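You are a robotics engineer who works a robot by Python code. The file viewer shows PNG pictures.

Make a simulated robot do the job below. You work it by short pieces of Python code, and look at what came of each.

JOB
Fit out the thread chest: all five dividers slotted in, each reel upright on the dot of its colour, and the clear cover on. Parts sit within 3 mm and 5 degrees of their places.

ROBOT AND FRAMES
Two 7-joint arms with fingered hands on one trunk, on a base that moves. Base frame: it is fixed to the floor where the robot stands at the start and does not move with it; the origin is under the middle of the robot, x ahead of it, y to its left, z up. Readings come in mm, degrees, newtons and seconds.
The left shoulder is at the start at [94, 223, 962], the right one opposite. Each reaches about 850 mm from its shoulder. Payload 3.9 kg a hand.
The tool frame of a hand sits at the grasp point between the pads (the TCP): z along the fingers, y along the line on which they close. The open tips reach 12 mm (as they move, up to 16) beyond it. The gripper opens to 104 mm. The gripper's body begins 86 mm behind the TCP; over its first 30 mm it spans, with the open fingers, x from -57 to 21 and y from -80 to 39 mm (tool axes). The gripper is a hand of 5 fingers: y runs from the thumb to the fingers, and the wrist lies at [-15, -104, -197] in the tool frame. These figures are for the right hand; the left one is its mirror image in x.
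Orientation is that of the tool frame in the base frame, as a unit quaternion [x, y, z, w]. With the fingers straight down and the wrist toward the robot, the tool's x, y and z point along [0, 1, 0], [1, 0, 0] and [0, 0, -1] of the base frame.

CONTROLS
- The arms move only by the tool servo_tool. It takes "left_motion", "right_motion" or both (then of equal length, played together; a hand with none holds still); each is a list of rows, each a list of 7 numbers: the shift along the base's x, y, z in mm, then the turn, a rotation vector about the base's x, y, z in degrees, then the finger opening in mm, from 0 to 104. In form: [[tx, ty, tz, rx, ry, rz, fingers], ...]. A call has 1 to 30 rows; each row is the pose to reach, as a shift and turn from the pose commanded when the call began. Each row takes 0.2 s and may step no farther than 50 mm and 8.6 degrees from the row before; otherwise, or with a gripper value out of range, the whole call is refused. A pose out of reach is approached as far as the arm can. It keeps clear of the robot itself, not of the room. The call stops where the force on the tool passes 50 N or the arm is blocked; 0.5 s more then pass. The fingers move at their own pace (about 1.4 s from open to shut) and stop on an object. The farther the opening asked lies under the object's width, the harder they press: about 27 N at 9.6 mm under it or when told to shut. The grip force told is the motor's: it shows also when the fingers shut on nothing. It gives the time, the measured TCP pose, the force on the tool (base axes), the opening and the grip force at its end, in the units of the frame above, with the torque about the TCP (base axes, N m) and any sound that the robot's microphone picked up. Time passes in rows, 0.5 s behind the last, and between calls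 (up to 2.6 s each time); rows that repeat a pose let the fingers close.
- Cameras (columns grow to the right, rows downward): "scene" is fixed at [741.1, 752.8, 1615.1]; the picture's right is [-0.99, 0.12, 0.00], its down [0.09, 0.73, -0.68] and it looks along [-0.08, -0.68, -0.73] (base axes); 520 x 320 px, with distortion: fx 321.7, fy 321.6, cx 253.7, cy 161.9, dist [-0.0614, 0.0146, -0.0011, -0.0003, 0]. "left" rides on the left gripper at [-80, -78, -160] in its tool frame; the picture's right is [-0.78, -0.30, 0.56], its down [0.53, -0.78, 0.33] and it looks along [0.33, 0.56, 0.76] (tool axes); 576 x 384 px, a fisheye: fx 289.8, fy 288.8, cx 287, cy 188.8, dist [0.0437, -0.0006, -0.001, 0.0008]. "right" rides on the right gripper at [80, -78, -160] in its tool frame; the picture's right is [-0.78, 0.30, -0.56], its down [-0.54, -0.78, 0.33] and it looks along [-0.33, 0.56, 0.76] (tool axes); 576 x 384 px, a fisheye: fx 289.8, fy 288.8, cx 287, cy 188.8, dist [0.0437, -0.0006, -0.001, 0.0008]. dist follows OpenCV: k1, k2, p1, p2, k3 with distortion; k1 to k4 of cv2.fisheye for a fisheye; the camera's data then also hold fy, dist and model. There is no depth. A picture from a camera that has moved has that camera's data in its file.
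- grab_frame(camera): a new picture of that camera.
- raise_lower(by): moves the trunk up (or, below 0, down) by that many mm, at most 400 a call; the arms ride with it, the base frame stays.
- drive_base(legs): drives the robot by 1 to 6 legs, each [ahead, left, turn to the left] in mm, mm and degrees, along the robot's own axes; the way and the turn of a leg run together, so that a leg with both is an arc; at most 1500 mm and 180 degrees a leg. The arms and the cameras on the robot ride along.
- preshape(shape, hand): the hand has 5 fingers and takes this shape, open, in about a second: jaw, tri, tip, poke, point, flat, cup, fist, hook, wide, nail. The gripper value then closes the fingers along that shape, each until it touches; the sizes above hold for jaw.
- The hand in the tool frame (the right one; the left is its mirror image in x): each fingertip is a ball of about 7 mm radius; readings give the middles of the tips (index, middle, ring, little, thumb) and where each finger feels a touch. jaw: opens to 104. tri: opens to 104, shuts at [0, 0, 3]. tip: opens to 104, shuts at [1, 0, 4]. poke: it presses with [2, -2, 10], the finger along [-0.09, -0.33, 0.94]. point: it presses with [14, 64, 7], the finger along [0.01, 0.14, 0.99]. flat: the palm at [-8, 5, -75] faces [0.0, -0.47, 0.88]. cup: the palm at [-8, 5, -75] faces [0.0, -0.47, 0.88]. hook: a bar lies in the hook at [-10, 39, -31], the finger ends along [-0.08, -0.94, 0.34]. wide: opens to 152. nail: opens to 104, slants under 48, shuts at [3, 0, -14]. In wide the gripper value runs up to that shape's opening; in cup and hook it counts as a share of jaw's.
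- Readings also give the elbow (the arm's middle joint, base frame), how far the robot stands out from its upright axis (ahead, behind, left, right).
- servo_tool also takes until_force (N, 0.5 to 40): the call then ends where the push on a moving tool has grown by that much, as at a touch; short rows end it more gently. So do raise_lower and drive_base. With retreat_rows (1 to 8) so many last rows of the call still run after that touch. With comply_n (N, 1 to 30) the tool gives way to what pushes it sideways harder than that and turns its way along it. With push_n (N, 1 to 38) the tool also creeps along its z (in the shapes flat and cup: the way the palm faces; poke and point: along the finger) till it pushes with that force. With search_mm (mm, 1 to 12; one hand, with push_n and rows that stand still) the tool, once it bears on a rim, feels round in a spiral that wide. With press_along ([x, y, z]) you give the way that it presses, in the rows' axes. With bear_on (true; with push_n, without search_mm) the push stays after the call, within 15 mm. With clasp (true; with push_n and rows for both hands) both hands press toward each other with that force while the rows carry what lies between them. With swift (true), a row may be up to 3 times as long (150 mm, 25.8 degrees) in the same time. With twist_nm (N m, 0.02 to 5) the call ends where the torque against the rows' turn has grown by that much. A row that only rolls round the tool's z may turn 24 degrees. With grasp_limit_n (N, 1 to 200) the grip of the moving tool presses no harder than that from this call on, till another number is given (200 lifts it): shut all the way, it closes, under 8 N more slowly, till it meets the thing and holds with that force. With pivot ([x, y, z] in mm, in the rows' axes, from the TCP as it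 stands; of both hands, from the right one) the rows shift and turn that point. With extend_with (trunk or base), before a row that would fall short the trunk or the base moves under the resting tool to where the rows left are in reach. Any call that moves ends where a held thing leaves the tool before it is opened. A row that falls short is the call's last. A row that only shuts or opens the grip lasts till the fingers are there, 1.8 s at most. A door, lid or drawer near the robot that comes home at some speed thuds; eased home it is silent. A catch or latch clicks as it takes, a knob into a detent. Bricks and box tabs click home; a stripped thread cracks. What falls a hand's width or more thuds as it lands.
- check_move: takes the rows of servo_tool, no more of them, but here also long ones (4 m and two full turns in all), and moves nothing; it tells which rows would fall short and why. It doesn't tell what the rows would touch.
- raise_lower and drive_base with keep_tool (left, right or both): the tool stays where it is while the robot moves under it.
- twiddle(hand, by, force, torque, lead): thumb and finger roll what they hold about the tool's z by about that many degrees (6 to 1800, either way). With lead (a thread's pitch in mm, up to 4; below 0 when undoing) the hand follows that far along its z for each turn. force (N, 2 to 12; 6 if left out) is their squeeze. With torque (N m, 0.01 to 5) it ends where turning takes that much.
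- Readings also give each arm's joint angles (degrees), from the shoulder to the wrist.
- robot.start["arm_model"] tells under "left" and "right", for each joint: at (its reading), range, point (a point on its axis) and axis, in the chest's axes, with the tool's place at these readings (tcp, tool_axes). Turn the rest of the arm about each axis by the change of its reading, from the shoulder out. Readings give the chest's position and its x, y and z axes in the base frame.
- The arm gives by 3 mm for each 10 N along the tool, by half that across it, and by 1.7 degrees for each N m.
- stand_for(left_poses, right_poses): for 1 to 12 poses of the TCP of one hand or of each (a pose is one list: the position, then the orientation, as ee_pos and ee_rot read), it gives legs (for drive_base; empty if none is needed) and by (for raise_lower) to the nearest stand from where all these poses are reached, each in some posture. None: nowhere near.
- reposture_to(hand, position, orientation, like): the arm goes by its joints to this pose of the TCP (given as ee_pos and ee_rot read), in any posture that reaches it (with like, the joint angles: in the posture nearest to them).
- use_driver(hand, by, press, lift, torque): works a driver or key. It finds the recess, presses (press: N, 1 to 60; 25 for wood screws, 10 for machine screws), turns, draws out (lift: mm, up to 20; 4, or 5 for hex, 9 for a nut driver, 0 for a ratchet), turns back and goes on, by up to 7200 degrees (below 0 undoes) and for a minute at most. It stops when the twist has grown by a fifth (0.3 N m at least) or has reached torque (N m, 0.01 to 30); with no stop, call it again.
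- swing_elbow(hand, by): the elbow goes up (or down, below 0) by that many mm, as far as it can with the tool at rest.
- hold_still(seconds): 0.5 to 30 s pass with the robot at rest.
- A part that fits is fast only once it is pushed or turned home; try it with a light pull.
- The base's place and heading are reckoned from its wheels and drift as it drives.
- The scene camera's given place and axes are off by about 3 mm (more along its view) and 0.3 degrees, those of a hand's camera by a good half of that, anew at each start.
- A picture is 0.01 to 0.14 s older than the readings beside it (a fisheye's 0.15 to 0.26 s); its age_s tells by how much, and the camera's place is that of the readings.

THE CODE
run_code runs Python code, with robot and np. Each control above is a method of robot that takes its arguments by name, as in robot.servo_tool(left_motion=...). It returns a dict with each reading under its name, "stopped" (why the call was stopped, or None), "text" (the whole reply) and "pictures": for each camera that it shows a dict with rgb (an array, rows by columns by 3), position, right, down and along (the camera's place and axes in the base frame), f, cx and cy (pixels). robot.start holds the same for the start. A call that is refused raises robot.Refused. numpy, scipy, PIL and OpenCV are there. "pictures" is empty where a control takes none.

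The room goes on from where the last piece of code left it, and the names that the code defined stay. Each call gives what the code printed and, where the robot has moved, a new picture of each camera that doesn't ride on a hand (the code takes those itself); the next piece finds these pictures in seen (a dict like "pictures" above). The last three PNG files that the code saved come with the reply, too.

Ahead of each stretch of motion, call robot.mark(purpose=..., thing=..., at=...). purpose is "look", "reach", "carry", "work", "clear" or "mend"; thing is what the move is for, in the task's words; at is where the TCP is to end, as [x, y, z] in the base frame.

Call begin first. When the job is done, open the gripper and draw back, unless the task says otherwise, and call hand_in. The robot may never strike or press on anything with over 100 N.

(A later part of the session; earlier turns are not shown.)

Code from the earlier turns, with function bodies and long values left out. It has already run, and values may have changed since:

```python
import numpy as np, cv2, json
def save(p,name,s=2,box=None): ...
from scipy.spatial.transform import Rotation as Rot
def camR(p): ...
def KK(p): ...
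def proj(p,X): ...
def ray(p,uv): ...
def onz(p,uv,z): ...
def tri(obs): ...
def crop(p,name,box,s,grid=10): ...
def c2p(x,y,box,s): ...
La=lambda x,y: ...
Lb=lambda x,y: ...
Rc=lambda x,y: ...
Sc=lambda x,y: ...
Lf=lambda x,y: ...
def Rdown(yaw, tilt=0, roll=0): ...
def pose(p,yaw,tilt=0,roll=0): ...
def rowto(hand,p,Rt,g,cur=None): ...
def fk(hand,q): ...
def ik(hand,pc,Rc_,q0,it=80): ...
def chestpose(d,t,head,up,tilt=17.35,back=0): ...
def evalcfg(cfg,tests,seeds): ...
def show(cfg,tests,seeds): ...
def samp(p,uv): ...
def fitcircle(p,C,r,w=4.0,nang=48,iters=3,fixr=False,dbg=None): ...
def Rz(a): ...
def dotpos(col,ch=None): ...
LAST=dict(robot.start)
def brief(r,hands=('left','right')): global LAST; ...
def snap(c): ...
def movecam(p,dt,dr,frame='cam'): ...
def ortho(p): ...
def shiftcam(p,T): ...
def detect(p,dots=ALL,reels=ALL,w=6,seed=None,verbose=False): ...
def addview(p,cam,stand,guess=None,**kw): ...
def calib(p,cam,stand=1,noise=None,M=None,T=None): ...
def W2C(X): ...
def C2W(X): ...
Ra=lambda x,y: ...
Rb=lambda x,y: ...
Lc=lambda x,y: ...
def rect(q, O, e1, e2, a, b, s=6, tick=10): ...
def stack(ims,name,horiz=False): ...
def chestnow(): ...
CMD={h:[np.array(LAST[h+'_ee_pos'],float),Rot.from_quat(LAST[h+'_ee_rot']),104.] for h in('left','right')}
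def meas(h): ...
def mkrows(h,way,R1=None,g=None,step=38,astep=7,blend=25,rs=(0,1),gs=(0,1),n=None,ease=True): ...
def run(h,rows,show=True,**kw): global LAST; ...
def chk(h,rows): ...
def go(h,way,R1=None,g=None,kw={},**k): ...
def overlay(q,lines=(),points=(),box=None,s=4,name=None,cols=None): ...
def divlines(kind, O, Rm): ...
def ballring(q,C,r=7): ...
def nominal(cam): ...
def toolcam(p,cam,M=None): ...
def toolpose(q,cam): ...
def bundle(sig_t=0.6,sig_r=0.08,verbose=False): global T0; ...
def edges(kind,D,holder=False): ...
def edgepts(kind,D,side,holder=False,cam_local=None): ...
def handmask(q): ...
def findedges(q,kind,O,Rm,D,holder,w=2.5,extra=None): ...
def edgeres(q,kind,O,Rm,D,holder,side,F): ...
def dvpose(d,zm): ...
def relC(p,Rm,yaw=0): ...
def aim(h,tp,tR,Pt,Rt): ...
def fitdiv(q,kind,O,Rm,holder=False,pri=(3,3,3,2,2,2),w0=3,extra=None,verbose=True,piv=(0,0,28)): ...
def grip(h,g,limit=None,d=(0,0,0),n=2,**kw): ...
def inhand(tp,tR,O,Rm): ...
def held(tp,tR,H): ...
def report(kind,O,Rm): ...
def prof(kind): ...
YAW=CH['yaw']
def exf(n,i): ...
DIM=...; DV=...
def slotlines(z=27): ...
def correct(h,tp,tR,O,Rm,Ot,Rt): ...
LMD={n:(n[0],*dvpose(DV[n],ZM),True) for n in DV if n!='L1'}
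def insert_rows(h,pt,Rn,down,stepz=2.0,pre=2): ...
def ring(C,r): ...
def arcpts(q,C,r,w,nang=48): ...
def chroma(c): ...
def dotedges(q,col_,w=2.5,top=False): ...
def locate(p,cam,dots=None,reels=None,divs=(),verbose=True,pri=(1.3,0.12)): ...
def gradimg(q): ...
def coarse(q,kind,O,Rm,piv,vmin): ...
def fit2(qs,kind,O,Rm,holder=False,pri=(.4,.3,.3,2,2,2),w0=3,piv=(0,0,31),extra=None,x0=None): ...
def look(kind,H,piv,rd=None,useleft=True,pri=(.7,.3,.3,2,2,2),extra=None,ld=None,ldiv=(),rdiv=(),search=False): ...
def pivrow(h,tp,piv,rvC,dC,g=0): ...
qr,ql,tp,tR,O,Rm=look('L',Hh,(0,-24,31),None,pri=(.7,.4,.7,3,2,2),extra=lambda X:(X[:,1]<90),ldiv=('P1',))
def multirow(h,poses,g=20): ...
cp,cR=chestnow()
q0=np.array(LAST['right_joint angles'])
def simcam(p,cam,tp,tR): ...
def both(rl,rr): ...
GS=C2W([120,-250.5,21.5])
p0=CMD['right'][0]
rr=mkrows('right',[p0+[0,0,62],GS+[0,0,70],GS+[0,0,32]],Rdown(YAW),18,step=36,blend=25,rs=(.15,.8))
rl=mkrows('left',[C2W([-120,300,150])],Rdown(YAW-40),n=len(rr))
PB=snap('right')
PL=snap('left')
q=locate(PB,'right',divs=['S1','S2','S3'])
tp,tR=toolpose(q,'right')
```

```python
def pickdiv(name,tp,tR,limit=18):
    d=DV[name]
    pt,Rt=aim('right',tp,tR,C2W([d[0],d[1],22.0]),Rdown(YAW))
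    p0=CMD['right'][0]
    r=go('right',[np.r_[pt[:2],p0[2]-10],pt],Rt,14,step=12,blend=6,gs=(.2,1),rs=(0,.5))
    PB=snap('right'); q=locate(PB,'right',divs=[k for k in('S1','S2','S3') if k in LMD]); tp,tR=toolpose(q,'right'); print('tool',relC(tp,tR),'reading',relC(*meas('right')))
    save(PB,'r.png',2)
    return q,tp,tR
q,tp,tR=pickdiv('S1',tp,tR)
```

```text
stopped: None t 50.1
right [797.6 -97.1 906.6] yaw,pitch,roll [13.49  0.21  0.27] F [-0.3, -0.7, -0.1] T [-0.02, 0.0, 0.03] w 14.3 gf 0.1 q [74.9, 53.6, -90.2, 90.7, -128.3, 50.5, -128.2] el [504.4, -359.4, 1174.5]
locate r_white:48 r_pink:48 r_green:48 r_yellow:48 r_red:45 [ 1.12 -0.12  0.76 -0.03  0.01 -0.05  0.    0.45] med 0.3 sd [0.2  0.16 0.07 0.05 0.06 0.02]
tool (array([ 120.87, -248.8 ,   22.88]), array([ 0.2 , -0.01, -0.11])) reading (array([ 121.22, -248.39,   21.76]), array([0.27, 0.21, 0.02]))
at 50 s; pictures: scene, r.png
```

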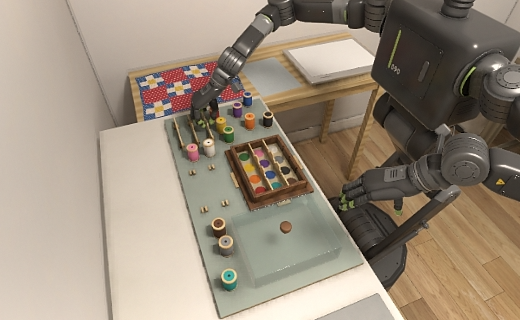

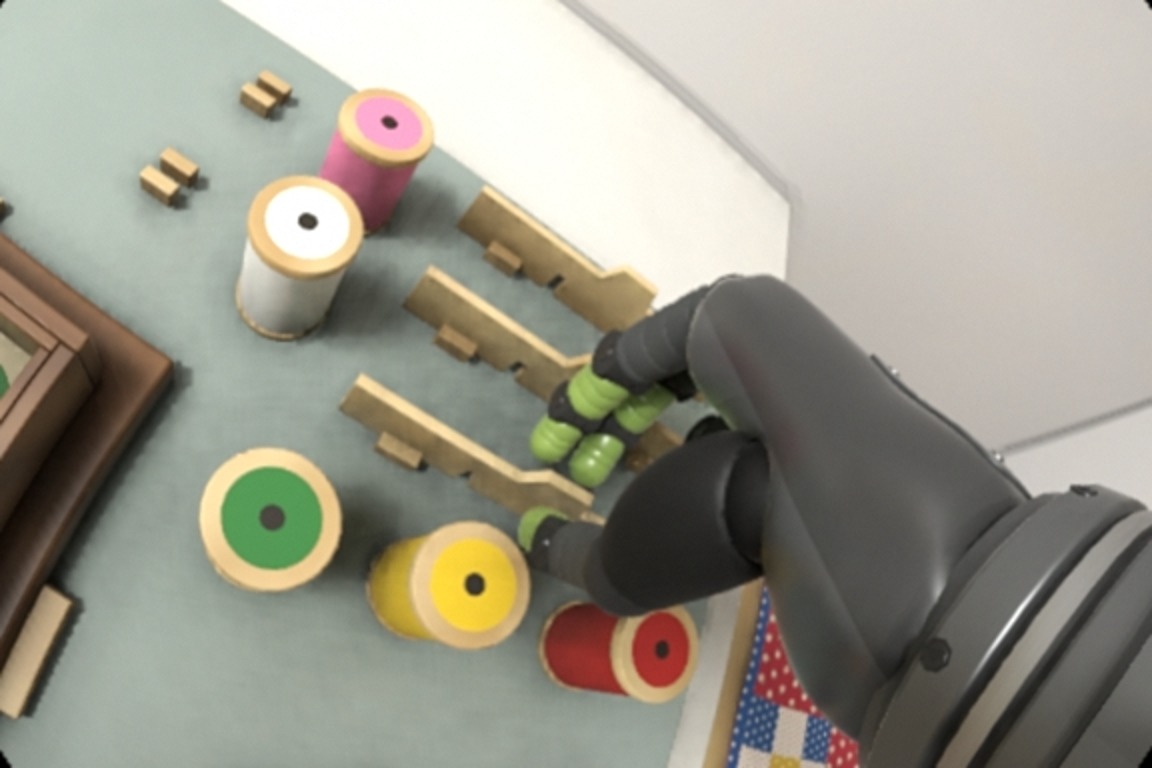

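```python
def closediv(name,tp,tR,limit=18):
    d=DV[name]
    pt,Rt=aim('right',tp,tR,C2W([d[0],d[1],22.0]),Rdown(YAW))
    pt=CMD['right'][0]+(pt-CMD['right'][0])*0.8
    rows=insert_rows('right',pt,CMD['right'][1],0,pre=1); rows+=[rows[-1][:6]+[0]]*3
    r=run('right',rows,grasp_limit_n=limit); print(r['right_touch'],r['right_fingertips'])
    L_=LMD.pop(name)
    PC=snap('right'); q=locate(PC,'right',divs=[k for k in('S1','S2','S3') if k in LMD]); tp,tR=toolpose(q,'right'); print('tool',relC(tp,tR),'reading',relC(*meas('right')))
    H=inhand(tp,tR,L_[1],Rz(YAW)); print('in hand',H[0])
    O,Rm=fit2([q],'S',L_[1],Rz(YAW),holder=True,pri=(.7,.3,.2,1,2,1),extra=lambda X:X[:,1]>-8)
    return r,H
r,H_g=closediv('S1',tp,tR)
ok=all(r['right_touch'][i] is not None for i in(0,1,4))
def carrydiv(v_,H):
    p0=CMD['right'][0]; Rt=Rdown(YAW-90)
    T=C2W([0,v_,32.5])-Rt.apply(H[0])
    robot.mark(purpose='carry',thing='short divider',at=(T-[0,0,34]).tolist())
    rows=mkrows('right',[p0+[0,0,78],T+[0,0,32],T],Rt,step=30,astep=7.5,blend=22,rs=(.13,.88))
    rows=[[0,0,3.,0,0,0,0],[0,0,8.,0,0,0,0]]+[x for x in rows if np.linalg.norm(x[:3])>12]
    t=chk('right',rows); print(len(rows),t)
    if 'every row' in t: return run('right',rows)
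if ok:
    r=carrydiv(-48,H_g); print(r['right_touch'],r['right_fingertips'])
    save(snap('right'),'r.png',2.4); crop(snap('left'),'l.png',(280,0,460,140),7)
```

```text
stopped: None t 51.8
right [797.  -99.3 906.5] yaw,pitch,roll [13.4   0.05  0.25] F [1.2, -0.3, 0.8] T [0.0, -0.01, -0.02] w 0.0 gf 18.1 q [74.8, 53.7, -90.2, 90.7, -128.4, 50.4, -128.1] el [501.8, -356.4, 1177.4]
[[8.6, 0.8, 4.1], [-7.8, 1.1, 2.9], None, None, [1.0, -3.0, 3.0]] [[9.0, 5.6, 3.2], [-8.4, 5.9, 3.1], [-24.7, -6.4, -60.5], [-36.3, -7.5, -66.3], [1.3, -7.0, 2.2]]
locate r_white:48 r_pink:48 r_green:48 r_yellow:48 r_red:48 [-0.29 -0.32 -0.01 -0.05 -0.09 -0.1   0.    0.42] med 0.36 sd [0.21 0.15 0.07 0.04 0.07 0.02]
tool (array([ 120.02, -249.58,   21.33]), array([ 0.33,  0.09, -0.16])) reading (array([ 120.13, -250.38,   21.66]), array([ 0.25,  0.05, -0.07]))
in hand [-0.73 -0.15 33.99]
fit n [34] dx [-0.71 -0.   -0.02 -0.12 -1.48  0.09] med 0.06 sd [0.13 0.3  0.2  0.87 0.44 0.39]
19 every row is in reach
stopped: None t 56.9
right [632.5  69.3 952.1] yaw,pitch,roll [-76.22  -0.13   0.1 ] F [-0.9, 0.8, 0.2] T [0.01, -0.02, -0.02] w 0.1 gf 17.5 q [93.9, 9.9, -110.1, 87.0, -94.4, 106.7, -14.1] el [570.5, -118.5, 1247.8]
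[[9.3, -0.1, 3.5], [-10.3, 2.2, 2.3], None, None, [1.0, -3.3, 3.2]] [[9.8, 5.0, 3.6], [-8.6, 6.2, 3.0], [-24.9, -4.1, -66.1], [-36.7, -6.2, -70.7], [0.3, -8.5, 2.8]]
at 57 s; pictures: scene, r.png, l.png
```

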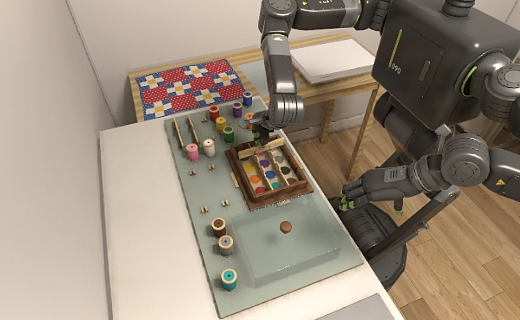

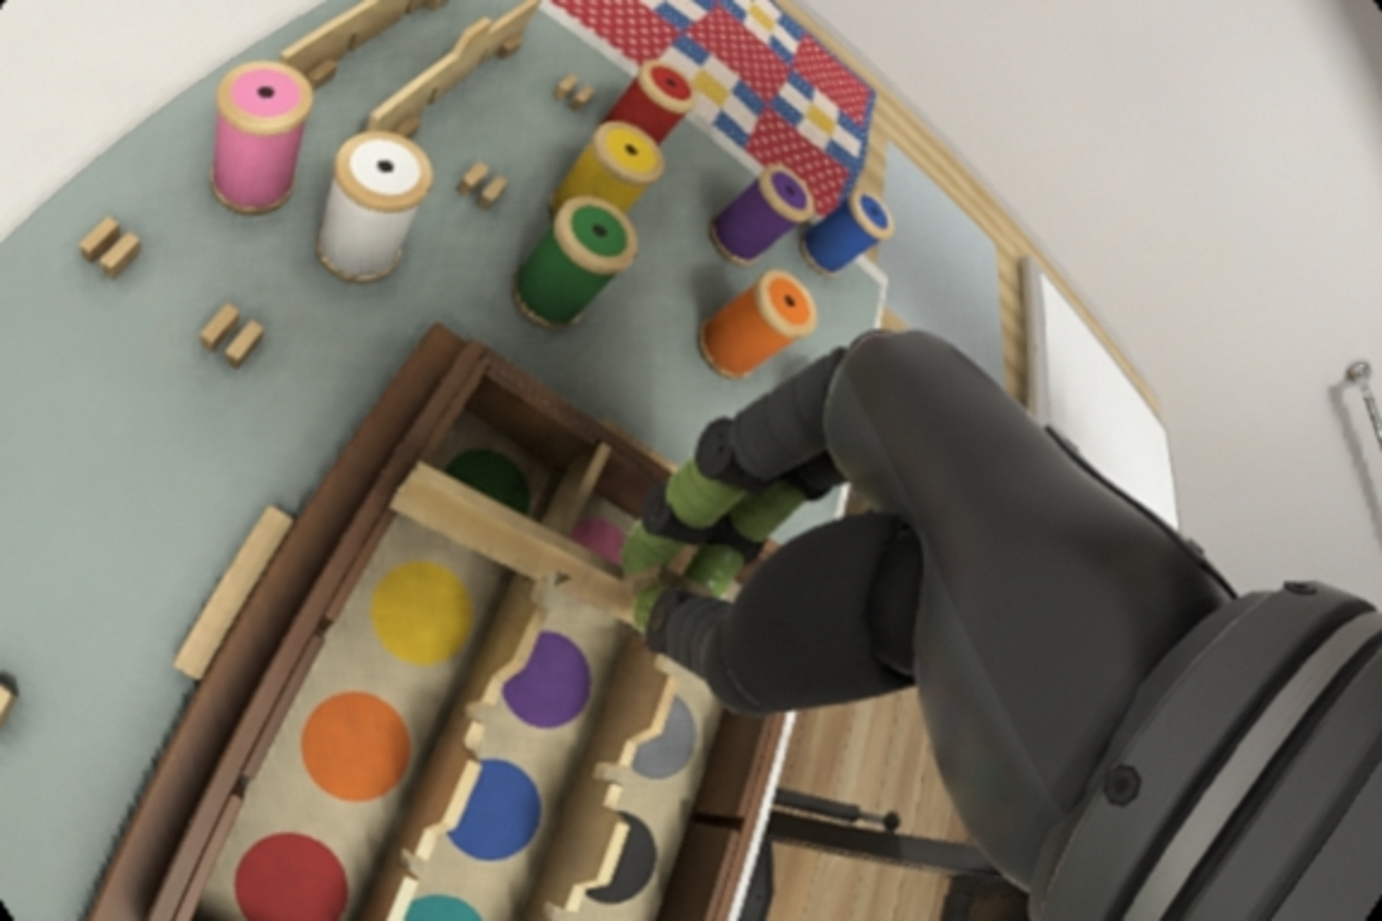

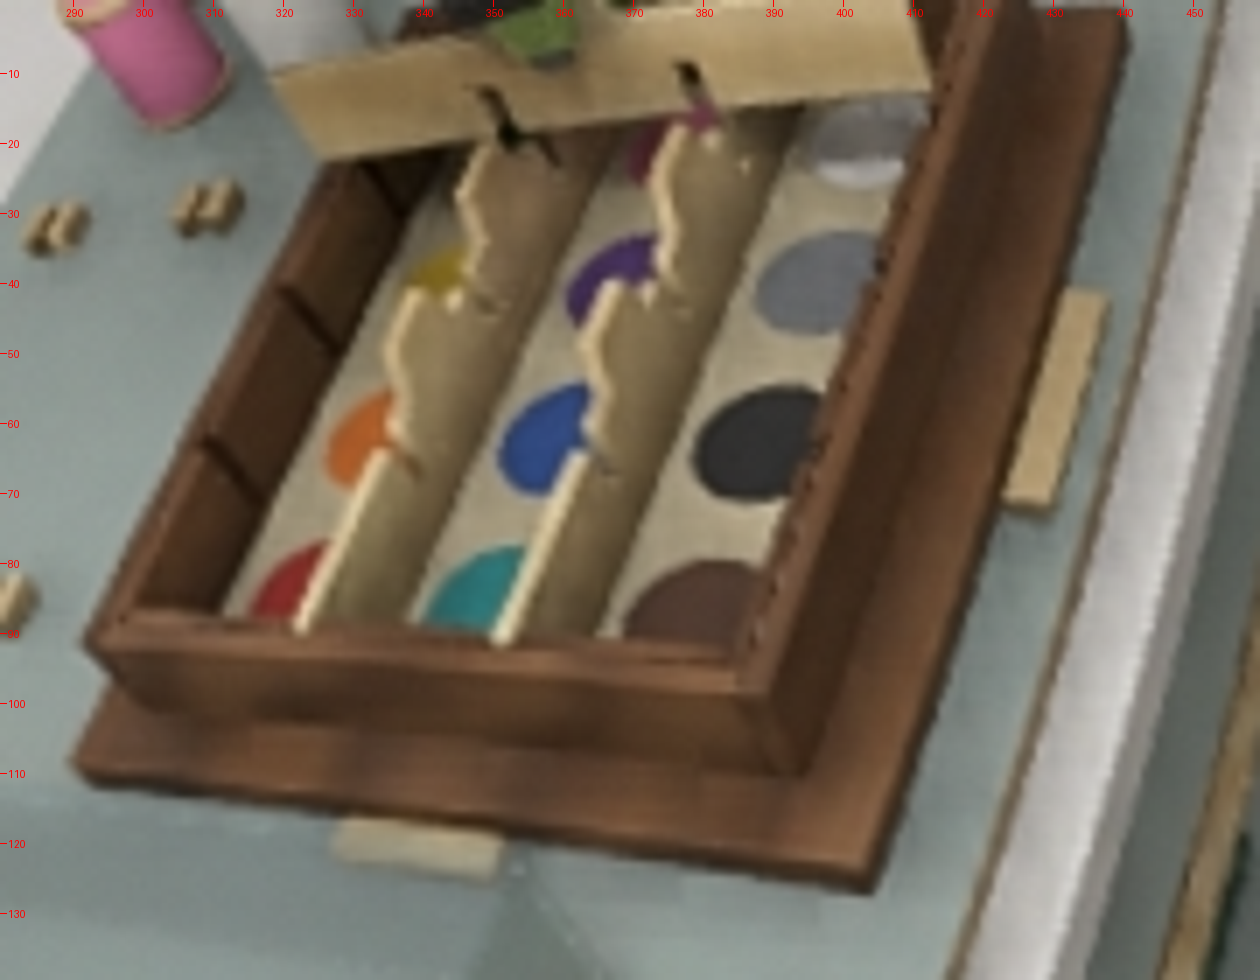

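```python
def scenecam():
    p=snap('scene'); ortho(p); q=calib(p,'scene',0); samp(q,np.zeros((1,2))); q['_m']=handmask(q); return q
def looks(H,search=False,pri=(.7,.4,.5,2,2,2),extra=None,show=True,usescene=True):
    placed=[k for k in LMD if k[0]=='P']
    pr=snap('right'); qr=locate(pr,'right')
    pl=snap('left'); ql=locate(pl,'left',divs=['P1','P2']); qs=scenecam()
    tp,tR=toolpose(qr,'right'); print('tool',relC(tp,tR,-90))
    O0,R0_=held(tp,tR,H); print(' if unmoved in hand:',end=''); report('S',O0,R0_)
    x0=coarse(qr,'S',O0,R0_,(0,0,31),12) if search else None
    O1,R1=fit2([qr],'S',O0,R0_,piv=(0,0,31),pri=pri,extra=extra,x0=x0); report('S',O1,R1)
    O,Rm=fit2([qr,ql]+([qs] if usescene else []),'S',O0,R0_,piv=(0,0,31),pri=pri,extra=extra,x0=Rot.from_matrix(R0_.T@R1).as_rotvec(degrees=True),w0=2); report('S',O,Rm)
    if show:
        def bx(q,m):
            uv=proj(q,np.concatenate(divlines('S',O,Rm))); return (int(max(0,uv[:,0].min()-m)),int(max(0,uv[:,1].min()-m)),int(uv[:,0].max()+m),int(uv[:,1].max()+m))
        overlay(qr,slotlines()+divlines('S',O,Rm),box=(150,175,310,290),s=8,name='a.png')
        stack([overlay(ql,slotlines()+divlines('S',O,Rm),box=bx(ql,8),s=11),overlay(qs,slotlines()+divlines('S',O,Rm),box=bx(qs,6),s=18)],'b.png')
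    return qr,ql,tp,tR,O,Rm
H_g=(H_g[0],Rdown(0).inv().as_matrix())
qr,ql,tp,tR,O,Rm=looks(H_g,search=True)
```

```text
locate grey:23 black:26 purple:27 blue:34 teal:12 yellow:31 orange:39 red:28 r_white:48 r_pink:48 r_purple:48 r_blue:9 r_green:48 r_yellow:46 r_orange:48 r_red:48 [-0.42 -1.23  1.58 -0.02  0.06 -0.04  0.19  0.15] med 0.43 sd [0.09 0.1  0.04 0.02 0.02 0.01]
locate white:14 grey:31 black:31 brown:17 purple:17 blue:17 r_grey:20 r_brown:48 [ 0.17 -1.93 -2.01 -0.17  0.03 -0.06  0.08  0.08] med 0.32 sd [0.49 0.36 0.19 0.05 0.05 0.03]
tool (array([ -0.34, -48.52,  65.6 ]), array([-0.14, -0.01,  0.23]))
 if unmoved in hand:  bottom ends [ 74.09 -48.16  31.63] [-76.21 -48.76  31.59] top ends [ 74.08 -48.09  60.31] [-76.22 -48.69  60.27]
coarse [3.92 1.5  2.   6.  ]
fit n [48] dx [-1.16  1.   -0.3   1.61  1.35  5.  ] med 0.1 sd [0.28 0.11 0.62 0.48 0.2  0.22]
  bottom ends [ 75.58 -39.69  33.52] [-74.04 -53.36  29.14] top ends [ 74.8  -40.34  62.18] [-74.82 -54.    57.79]
fit n [46, 49, 72] dx [-1.76  1.21  1.24  0.59  0.95  4.73] med 0.14 sd [0.13 0.08 0.17 0.19 0.17 0.15]
  bottom ends [ 75.31 -39.68  33.68] [-74.43 -52.65  32.02] top ends [ 75.02 -40.09  62.35] [-74.71 -53.07  60.69]
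at 57 s; pictures: a.png, b.png
```

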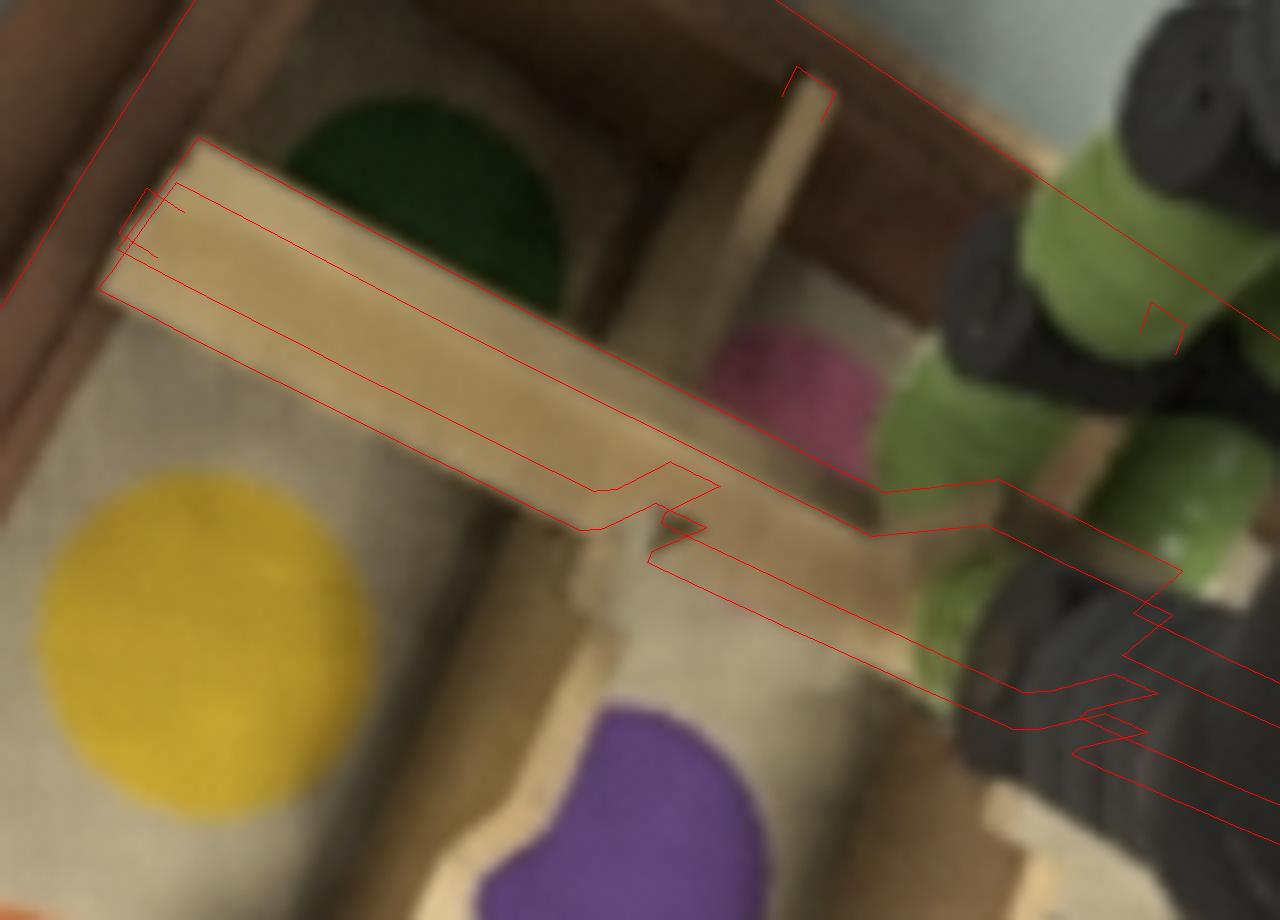

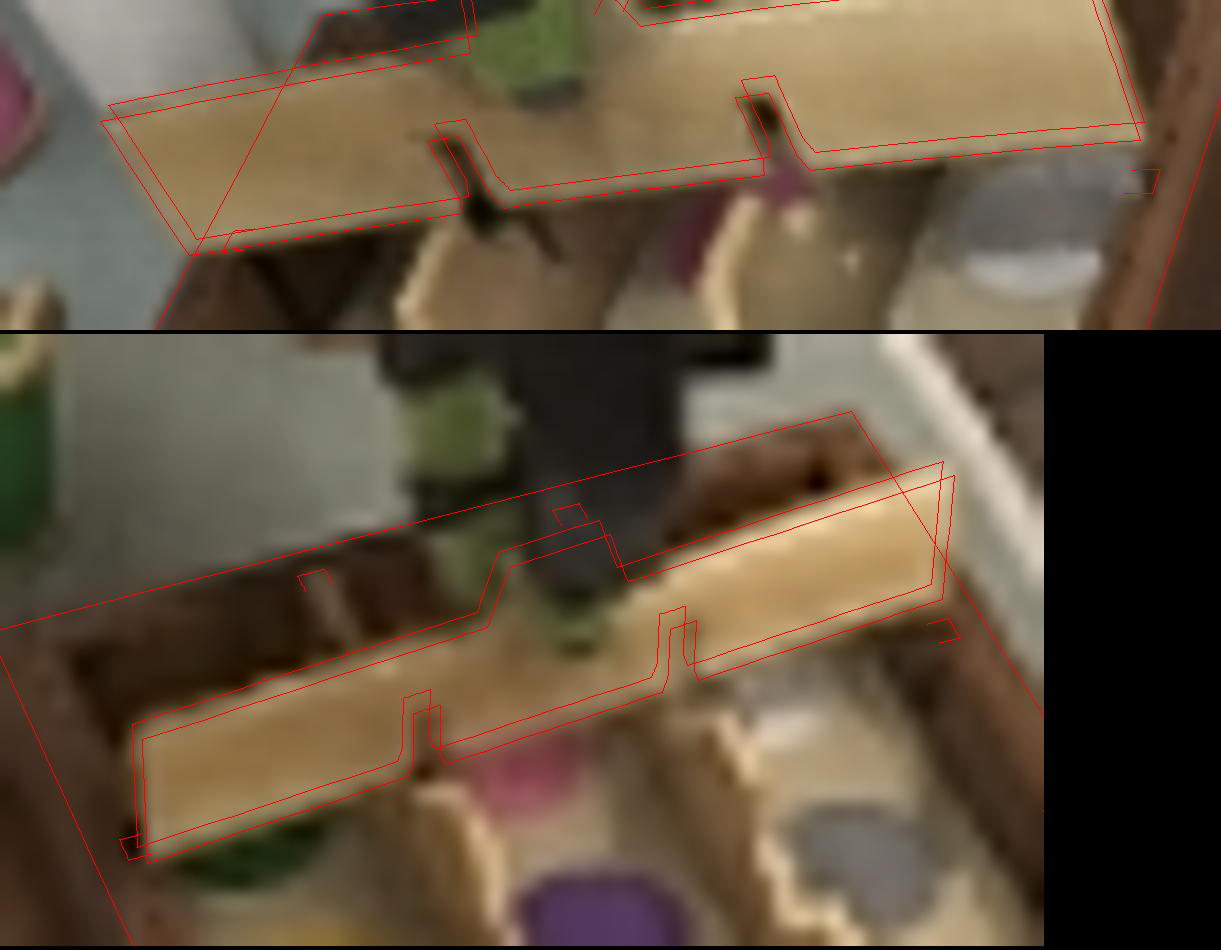

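```python
Hh=inhand(tp,tR,O,Rm); print(Hh[0])
RS=Rz(YAW-90)
pt,Rn=correct('right',tp,tR,O,Rm,C2W([0,-48,30.0]),RS)
r=go('right',[pt],Rn,n=4)
print(r['right_touch'],r['right_fingertips'])
qr,ql,tp,tR,O,Rm=looks(Hh,search=True)
```

```text
[ 0.78 -2.43 32.75]
stopped: None t 58.2
right [635.5  68.6 948.6] yaw,pitch,roll [-81.51  -0.9   -0.3 ] F [-0.1, -0.7, -0.9] T [-0.01, 0.01, 0.0] w 0.6 gf 18.0 q [96.1, 7.9, -113.9, 83.7, -88.7, 105.0, -11.6] el [567.9, -108.8, 1259.3]
[[1.4, 2.0, 3.7], [-8.8, 1.2, 2.7], None, None, [0.3, -3.5, 3.3]] [[1.2, 5.7, 3.0], [-9.4, 5.0, 2.7], [-24.9, -4.1, -66.1], [-36.7, -6.2, -70.7], [0.7, -6.5, 1.9]]
locate grey:19 black:25 pink:8 purple:30 blue:33 yellow:32 orange:41 red:21 r_white:48 r_pink:48 r_purple:48 r_blue:9 r_green:48 r_yellow:36 r_orange:48 r_red:46 [-0.25  1.25  2.6   0.24 -0.11 -0.45  0.2   0.15] med 0.43 sd [0.09 0.1  0.04 0.02 0.02 0.01]
locate grey:31 black:31 brown:17 purple:15 blue:14 teal:8 r_grey:20 r_brown:48 [ 0.7  -1.23 -1.64 -0.11 -0.02 -0.08  0.06  0.02] med 0.34 sd [0.53 0.4  0.2  0.05 0.05 0.03]
tool (array([ -0.43, -51.2 ,  61.95]), array([-0.94,  0.45, -4.42]))
 if unmoved in hand:  bottom ends [ 75.41 -48.95  29.34] [-74.9  -49.77  28.98] top ends [ 75.34 -48.95  58.02] [-74.97 -49.77  57.66]
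coarse [ 4.58 -1.5   0.   -2.  ]
fit n [31] dx [ 0.05 -0.   -0.11 -1.25  0.86 -1.91] med 0.11 sd [0.24 0.4  0.49 1.54 0.27 0.67]
  bottom ends [ 74.69 -51.03  27.58] [-75.53 -46.85  30.54] top ends [ 75.24 -51.46  56.25] [-74.98 -47.28  59.21]
fit n [29, 44, 64] dx [-0.07 -0.7  -0.04 -1.27  0.86 -2.06] med 0.22 sd [0.14 0.25 0.19 0.24 0.19 0.18]
  bottom ends [ 73.97 -51.1   27.62] [-76.23 -46.53  30.64] top ends [ 74.54 -51.54  56.29] [-75.67 -46.97  59.3 ]
at 58 s; pictures: scene, a.png, b.png
```

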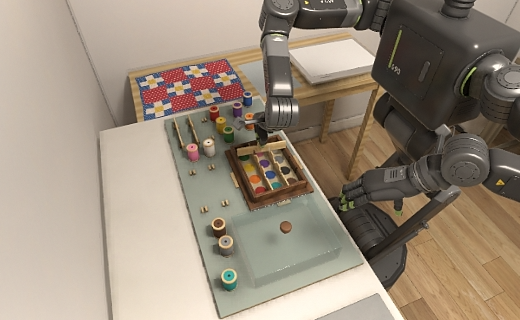

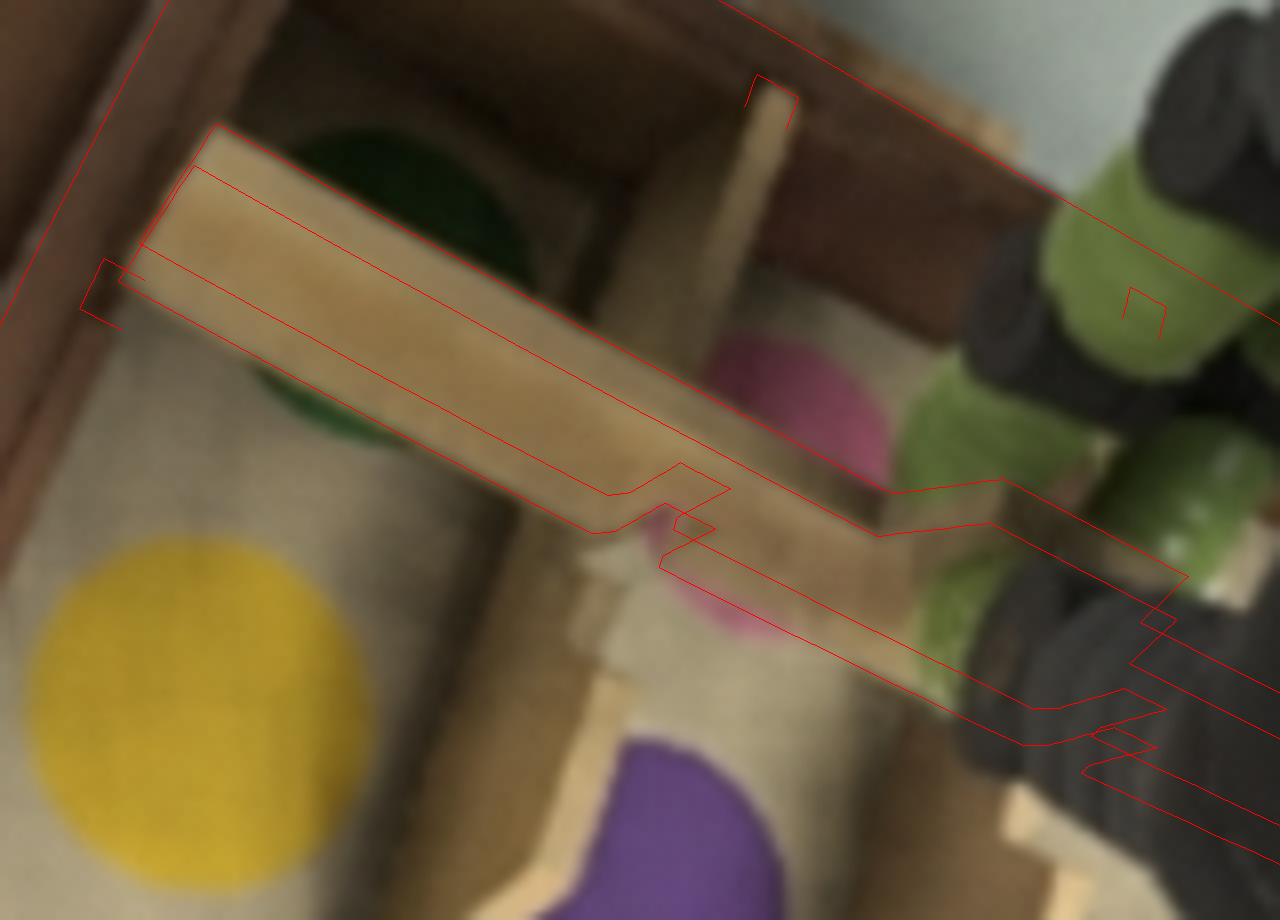

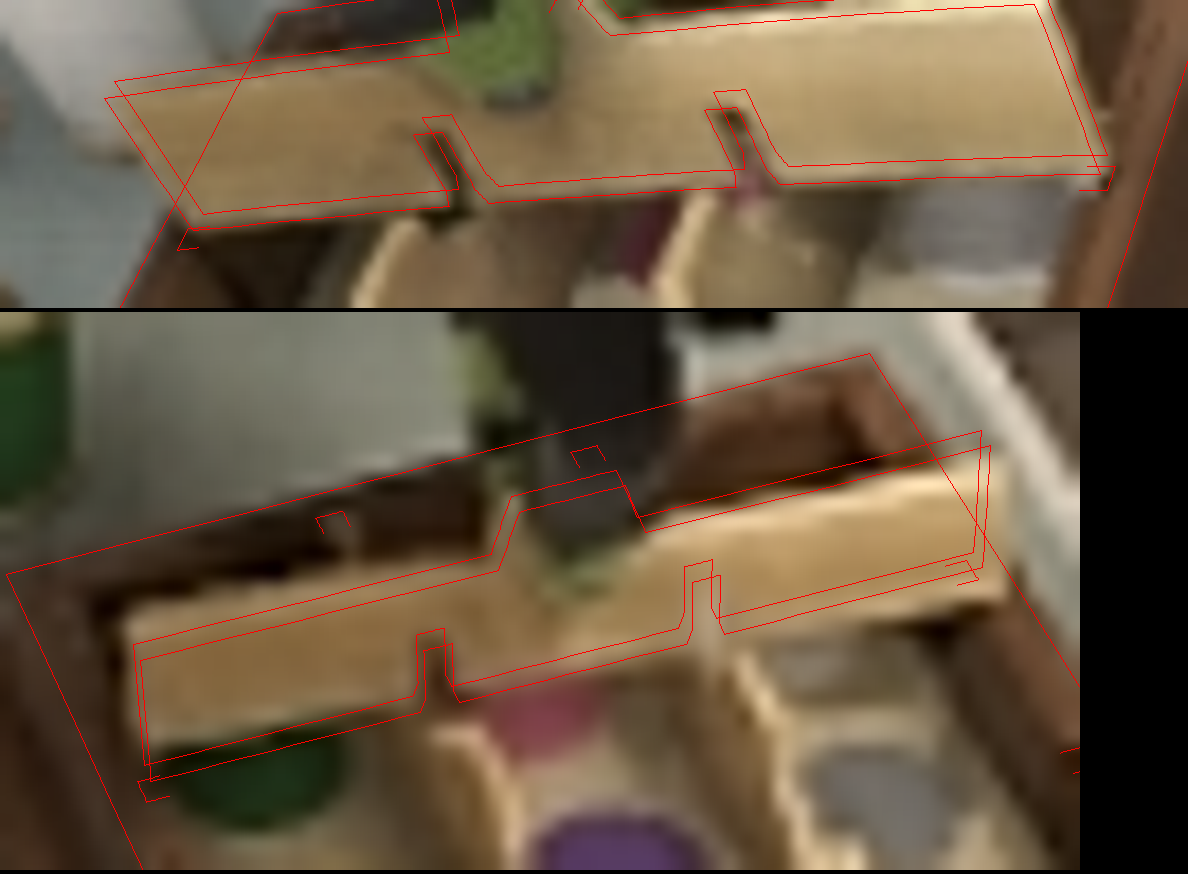

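```python
pr=snap('right'); save(pr,'r.png',4,(130,150,400,330)); crop(snap('left'),'l.png',(300,0,440,60),9); crop(snap('scene'),'s.png',(220,120,300,180),14)
```

```text
at 58 s; pictures: r.png, l.png, s.png
```

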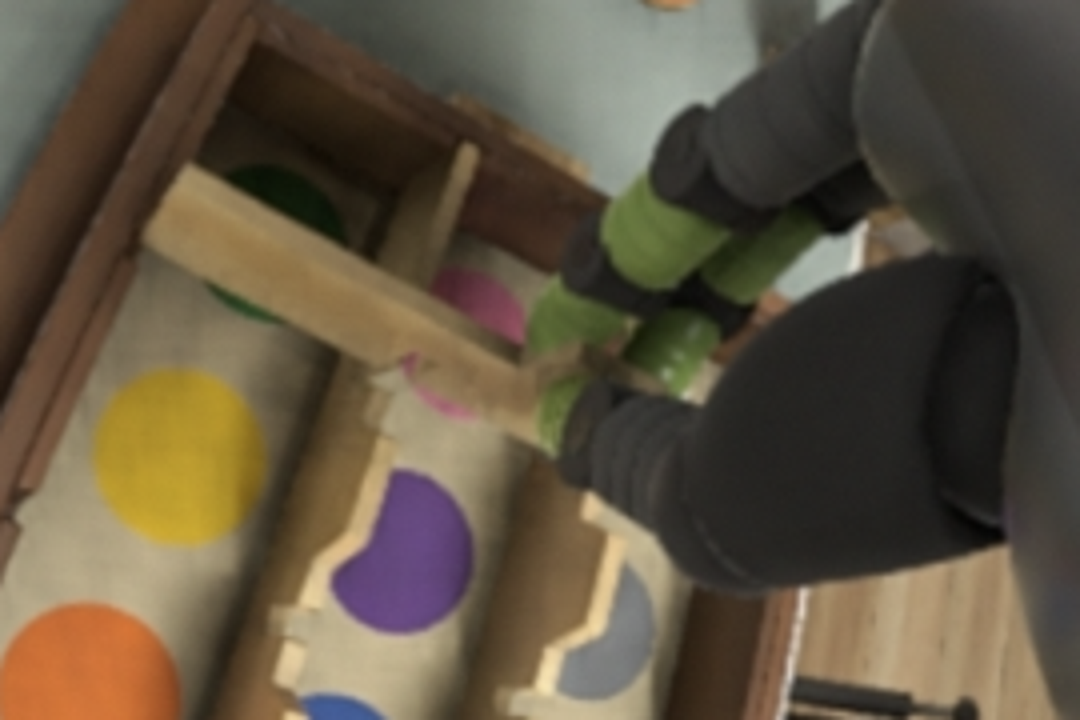

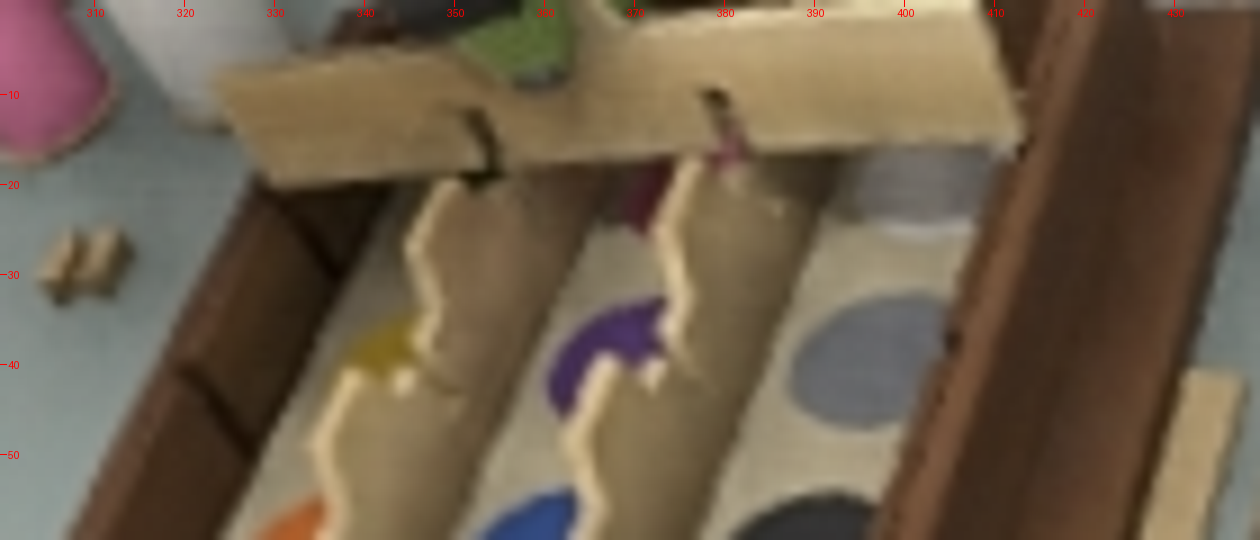

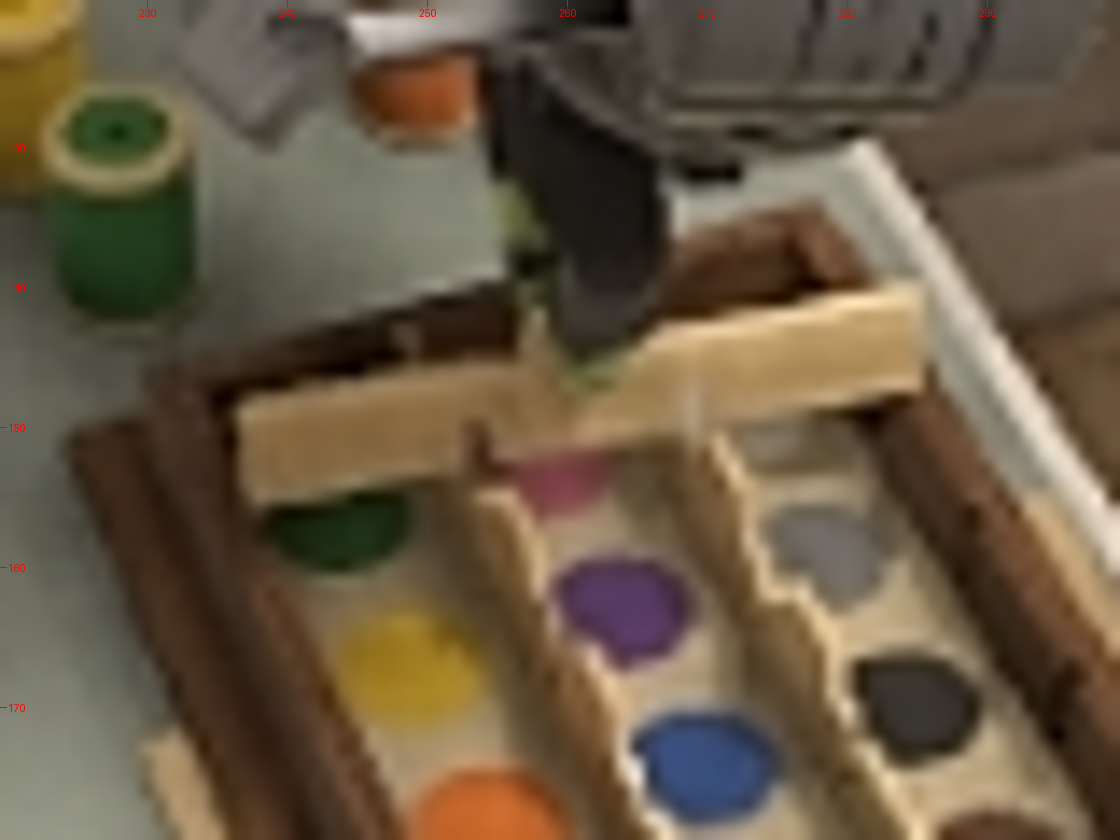

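```python
r=robot.hold_still(seconds=0.8); brief(r,['right']); print(r['right_touch'],r['right_fingertips'])
def coarse(q,kind,O,Rm,piv,vmin,rng=12):
    gx,gy=gradimg(q); piv=np.array(piv,float); side=np.sign(((q['position']-O)@Rm)[0])
    X,Tn,tag=edgepts(kind,DIM,side); k=(X[:,1]>vmin)&(((tag[:,2]==1))|((tag[:,0]==0)&(tag[:,1]>=0))); X=X[k];Tn=Tn[k]; best=[]
    for yz in np.arange(-rng,rng+.1,.5):
        for ty in(-4,-2,0,2,4):
            for rx in(-1.5,0,1.5):
                Rn=Rm@cv2.Rodrigues(np.radians([rx,ty,yz]))[0]; On=O+Rm@piv-Rn@piv
                uv=proj(q,On+X@Rn.T); tv=proj(q,On+(X+Tn*.5)@Rn.T)-uv; tv/=np.linalg.norm(tv,axis=1)[:,None]
                ui=np.clip(np.round(uv).astype(int),0,[575,383]); g=np.linalg.norm(-gx[ui[:,1],ui[:,0]]*tv[:,1:]+gy[ui[:,1],ui[:,0]]*tv[:,:1],axis=1)
                best.append((np.sqrt(np.minimum(g,40)).mean(),rx,ty,yz))
    b=max(best); print('coarse',np.round(b,2))
    return np.array(b[1:])
qr,ql,tp,tR,O,Rm=looks(Hh,search=True,pri=(1,.7,.7,2,2,2))
```

```text
stopped: None t 59.0
right [635.5  68.5 949. ] yaw,pitch,roll [-81.51  -0.9   -0.3 ] F [0.3, -0.1, 0.0] T [-0.03, -0.05, 0.0] w 0.1 gf 12.3 q [96.1, 7.9, -113.9, 83.6, -88.6, 105.1, -11.5] el [567.9, -108.8, 1259.3]
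[[8.8, 1.9, 4.2], [-8.7, 2.9, 3.4], None, None, [-1.7, 0.2, 3.0]] [[10.7, 0.0, 2.1], [-8.7, 8.3, 3.8], [-24.9, -4.1, -66.1], [-36.7, -6.2, -70.7], [-0.7, -4.5, 1.1]]
locate grey:19 black:26 pink:14 purple:30 blue:32 green:18 yellow:32 orange:41 red:20 r_white:48 r_pink:48 r_purple:48 r_blue:10 r_green:48 r_yellow:43 r_orange:48 r_red:46 [ 0.8   0.55  2.42  0.01  0.16 -0.14  0.2   0.15] med 0.47 sd [0.09 0.09 0.04 0.02 0.02 0.01]
locate white:13 grey:31 black:31 brown:17 purple:17 blue:15 teal:11 r_grey:19 r_brown:48 [-0.37 -1.61 -2.94 -0.12  0.1  -0.    0.1   0.11] med 0.35 sd [0.49 0.34 0.2  0.04 0.05 0.02]
tool (array([ -1.79, -51.44,  63.41]), array([-1.05,  0.55, -4.99]))
 if unmoved in hand:  bottom ends [ 74.   -50.02  30.67] [-76.3  -49.33  30.57] top ends [ 73.98 -49.96  59.35] [-76.32 -49.27  59.24]
coarse [ 4.31 -1.5  -4.   -7.  ]
fit n [52] dx [-0.46  2.08 -0.15 -5.65 -5.39 -9.21] med 0.09 sd [0.27 0.17 0.53 0.44 0.24 0.19]
  bottom ends [ 71.43 -64.55  24.05] [-76.11 -39.16  37.47] top ends [ 74.44 -62.06  52.45] [-73.1  -36.67  65.88]
fit n [43, 40, 51] dx [-0.01  1.3  -0.42 -6.74 -5.01 -9.27] med 0.2 sd [0.11 0.37 0.18 0.25 0.19 0.12]
  bottom ends [ 69.9  -64.84  22.37] [-77.3  -39.24  38.71] top ends [ 73.44 -62.59  50.74] [-73.76 -36.99  67.07]
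at 59 s; pictures: scene, a.png, b.png
```

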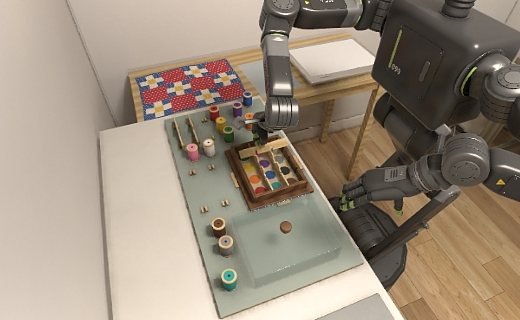

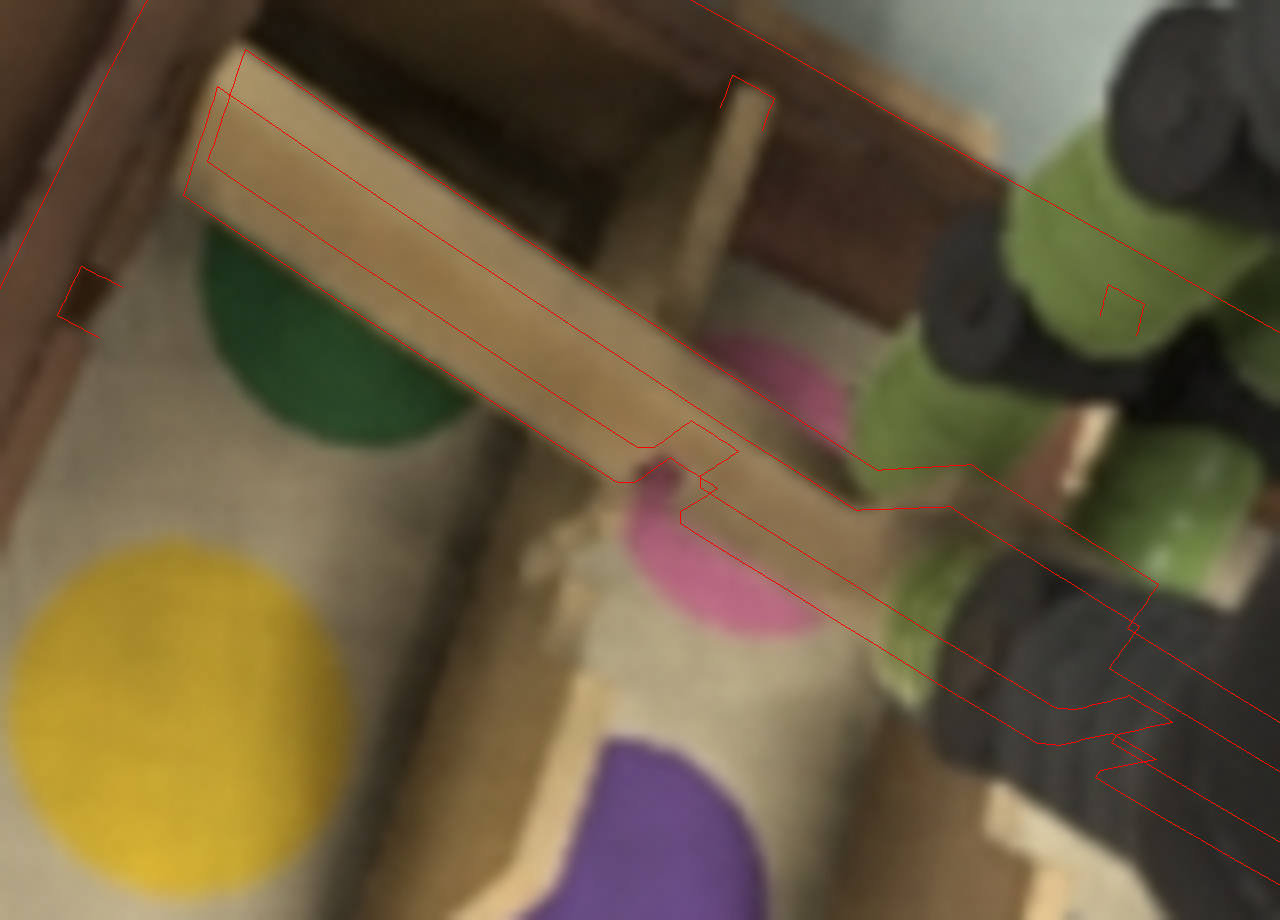

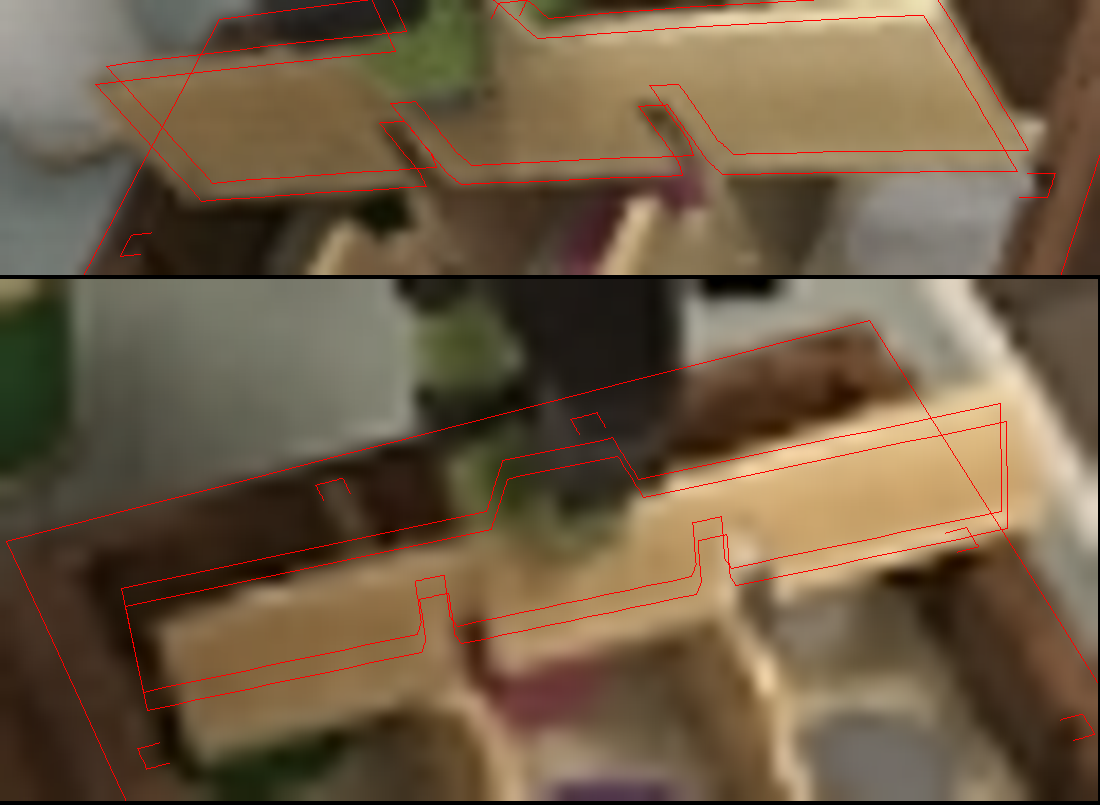

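```python
robot.mark(purpose='mend',thing='short divider',at=CMD['right'][0].tolist())
r=run('right',[[0,0,0,0,0,0,0]]*3,grasp_limit_n=8); print(r['right_touch'],r['right_fingertips'])
pr=snap('right'); save(pr,'r.png',4,(130,150,400,330)); crop(snap('left'),'l.png',(300,0,440,60),9); crop(snap('scene'),'s.png',(220,120,300,180),14)
```

```text
stopped: None t 60.2
right [635.8  69.  948.8] yaw,pitch,roll [-81.28  -0.79  -0.18] F [0.8, -0.2, 0.9] T [0.01, -0.05, 0.05] w 0.0 gf 8.2 q [96.2, 7.9, -113.9, 83.8, -88.7, 105.0, -11.5] el [567.6, -109.7, 1255.8]
[[4.2, 1.9, 4.5], [-7.1, 7.4, 3.0], None, None, None] [[7.8, 0.0, 1.9], [-7.9, 11.1, 5.5], [-24.9, -4.1, -66.1], [-36.7, -6.2, -70.7], [-2.8, -2.6, 0.3]]
at 60 s; pictures: scene, r.png, l.png, s.png
```

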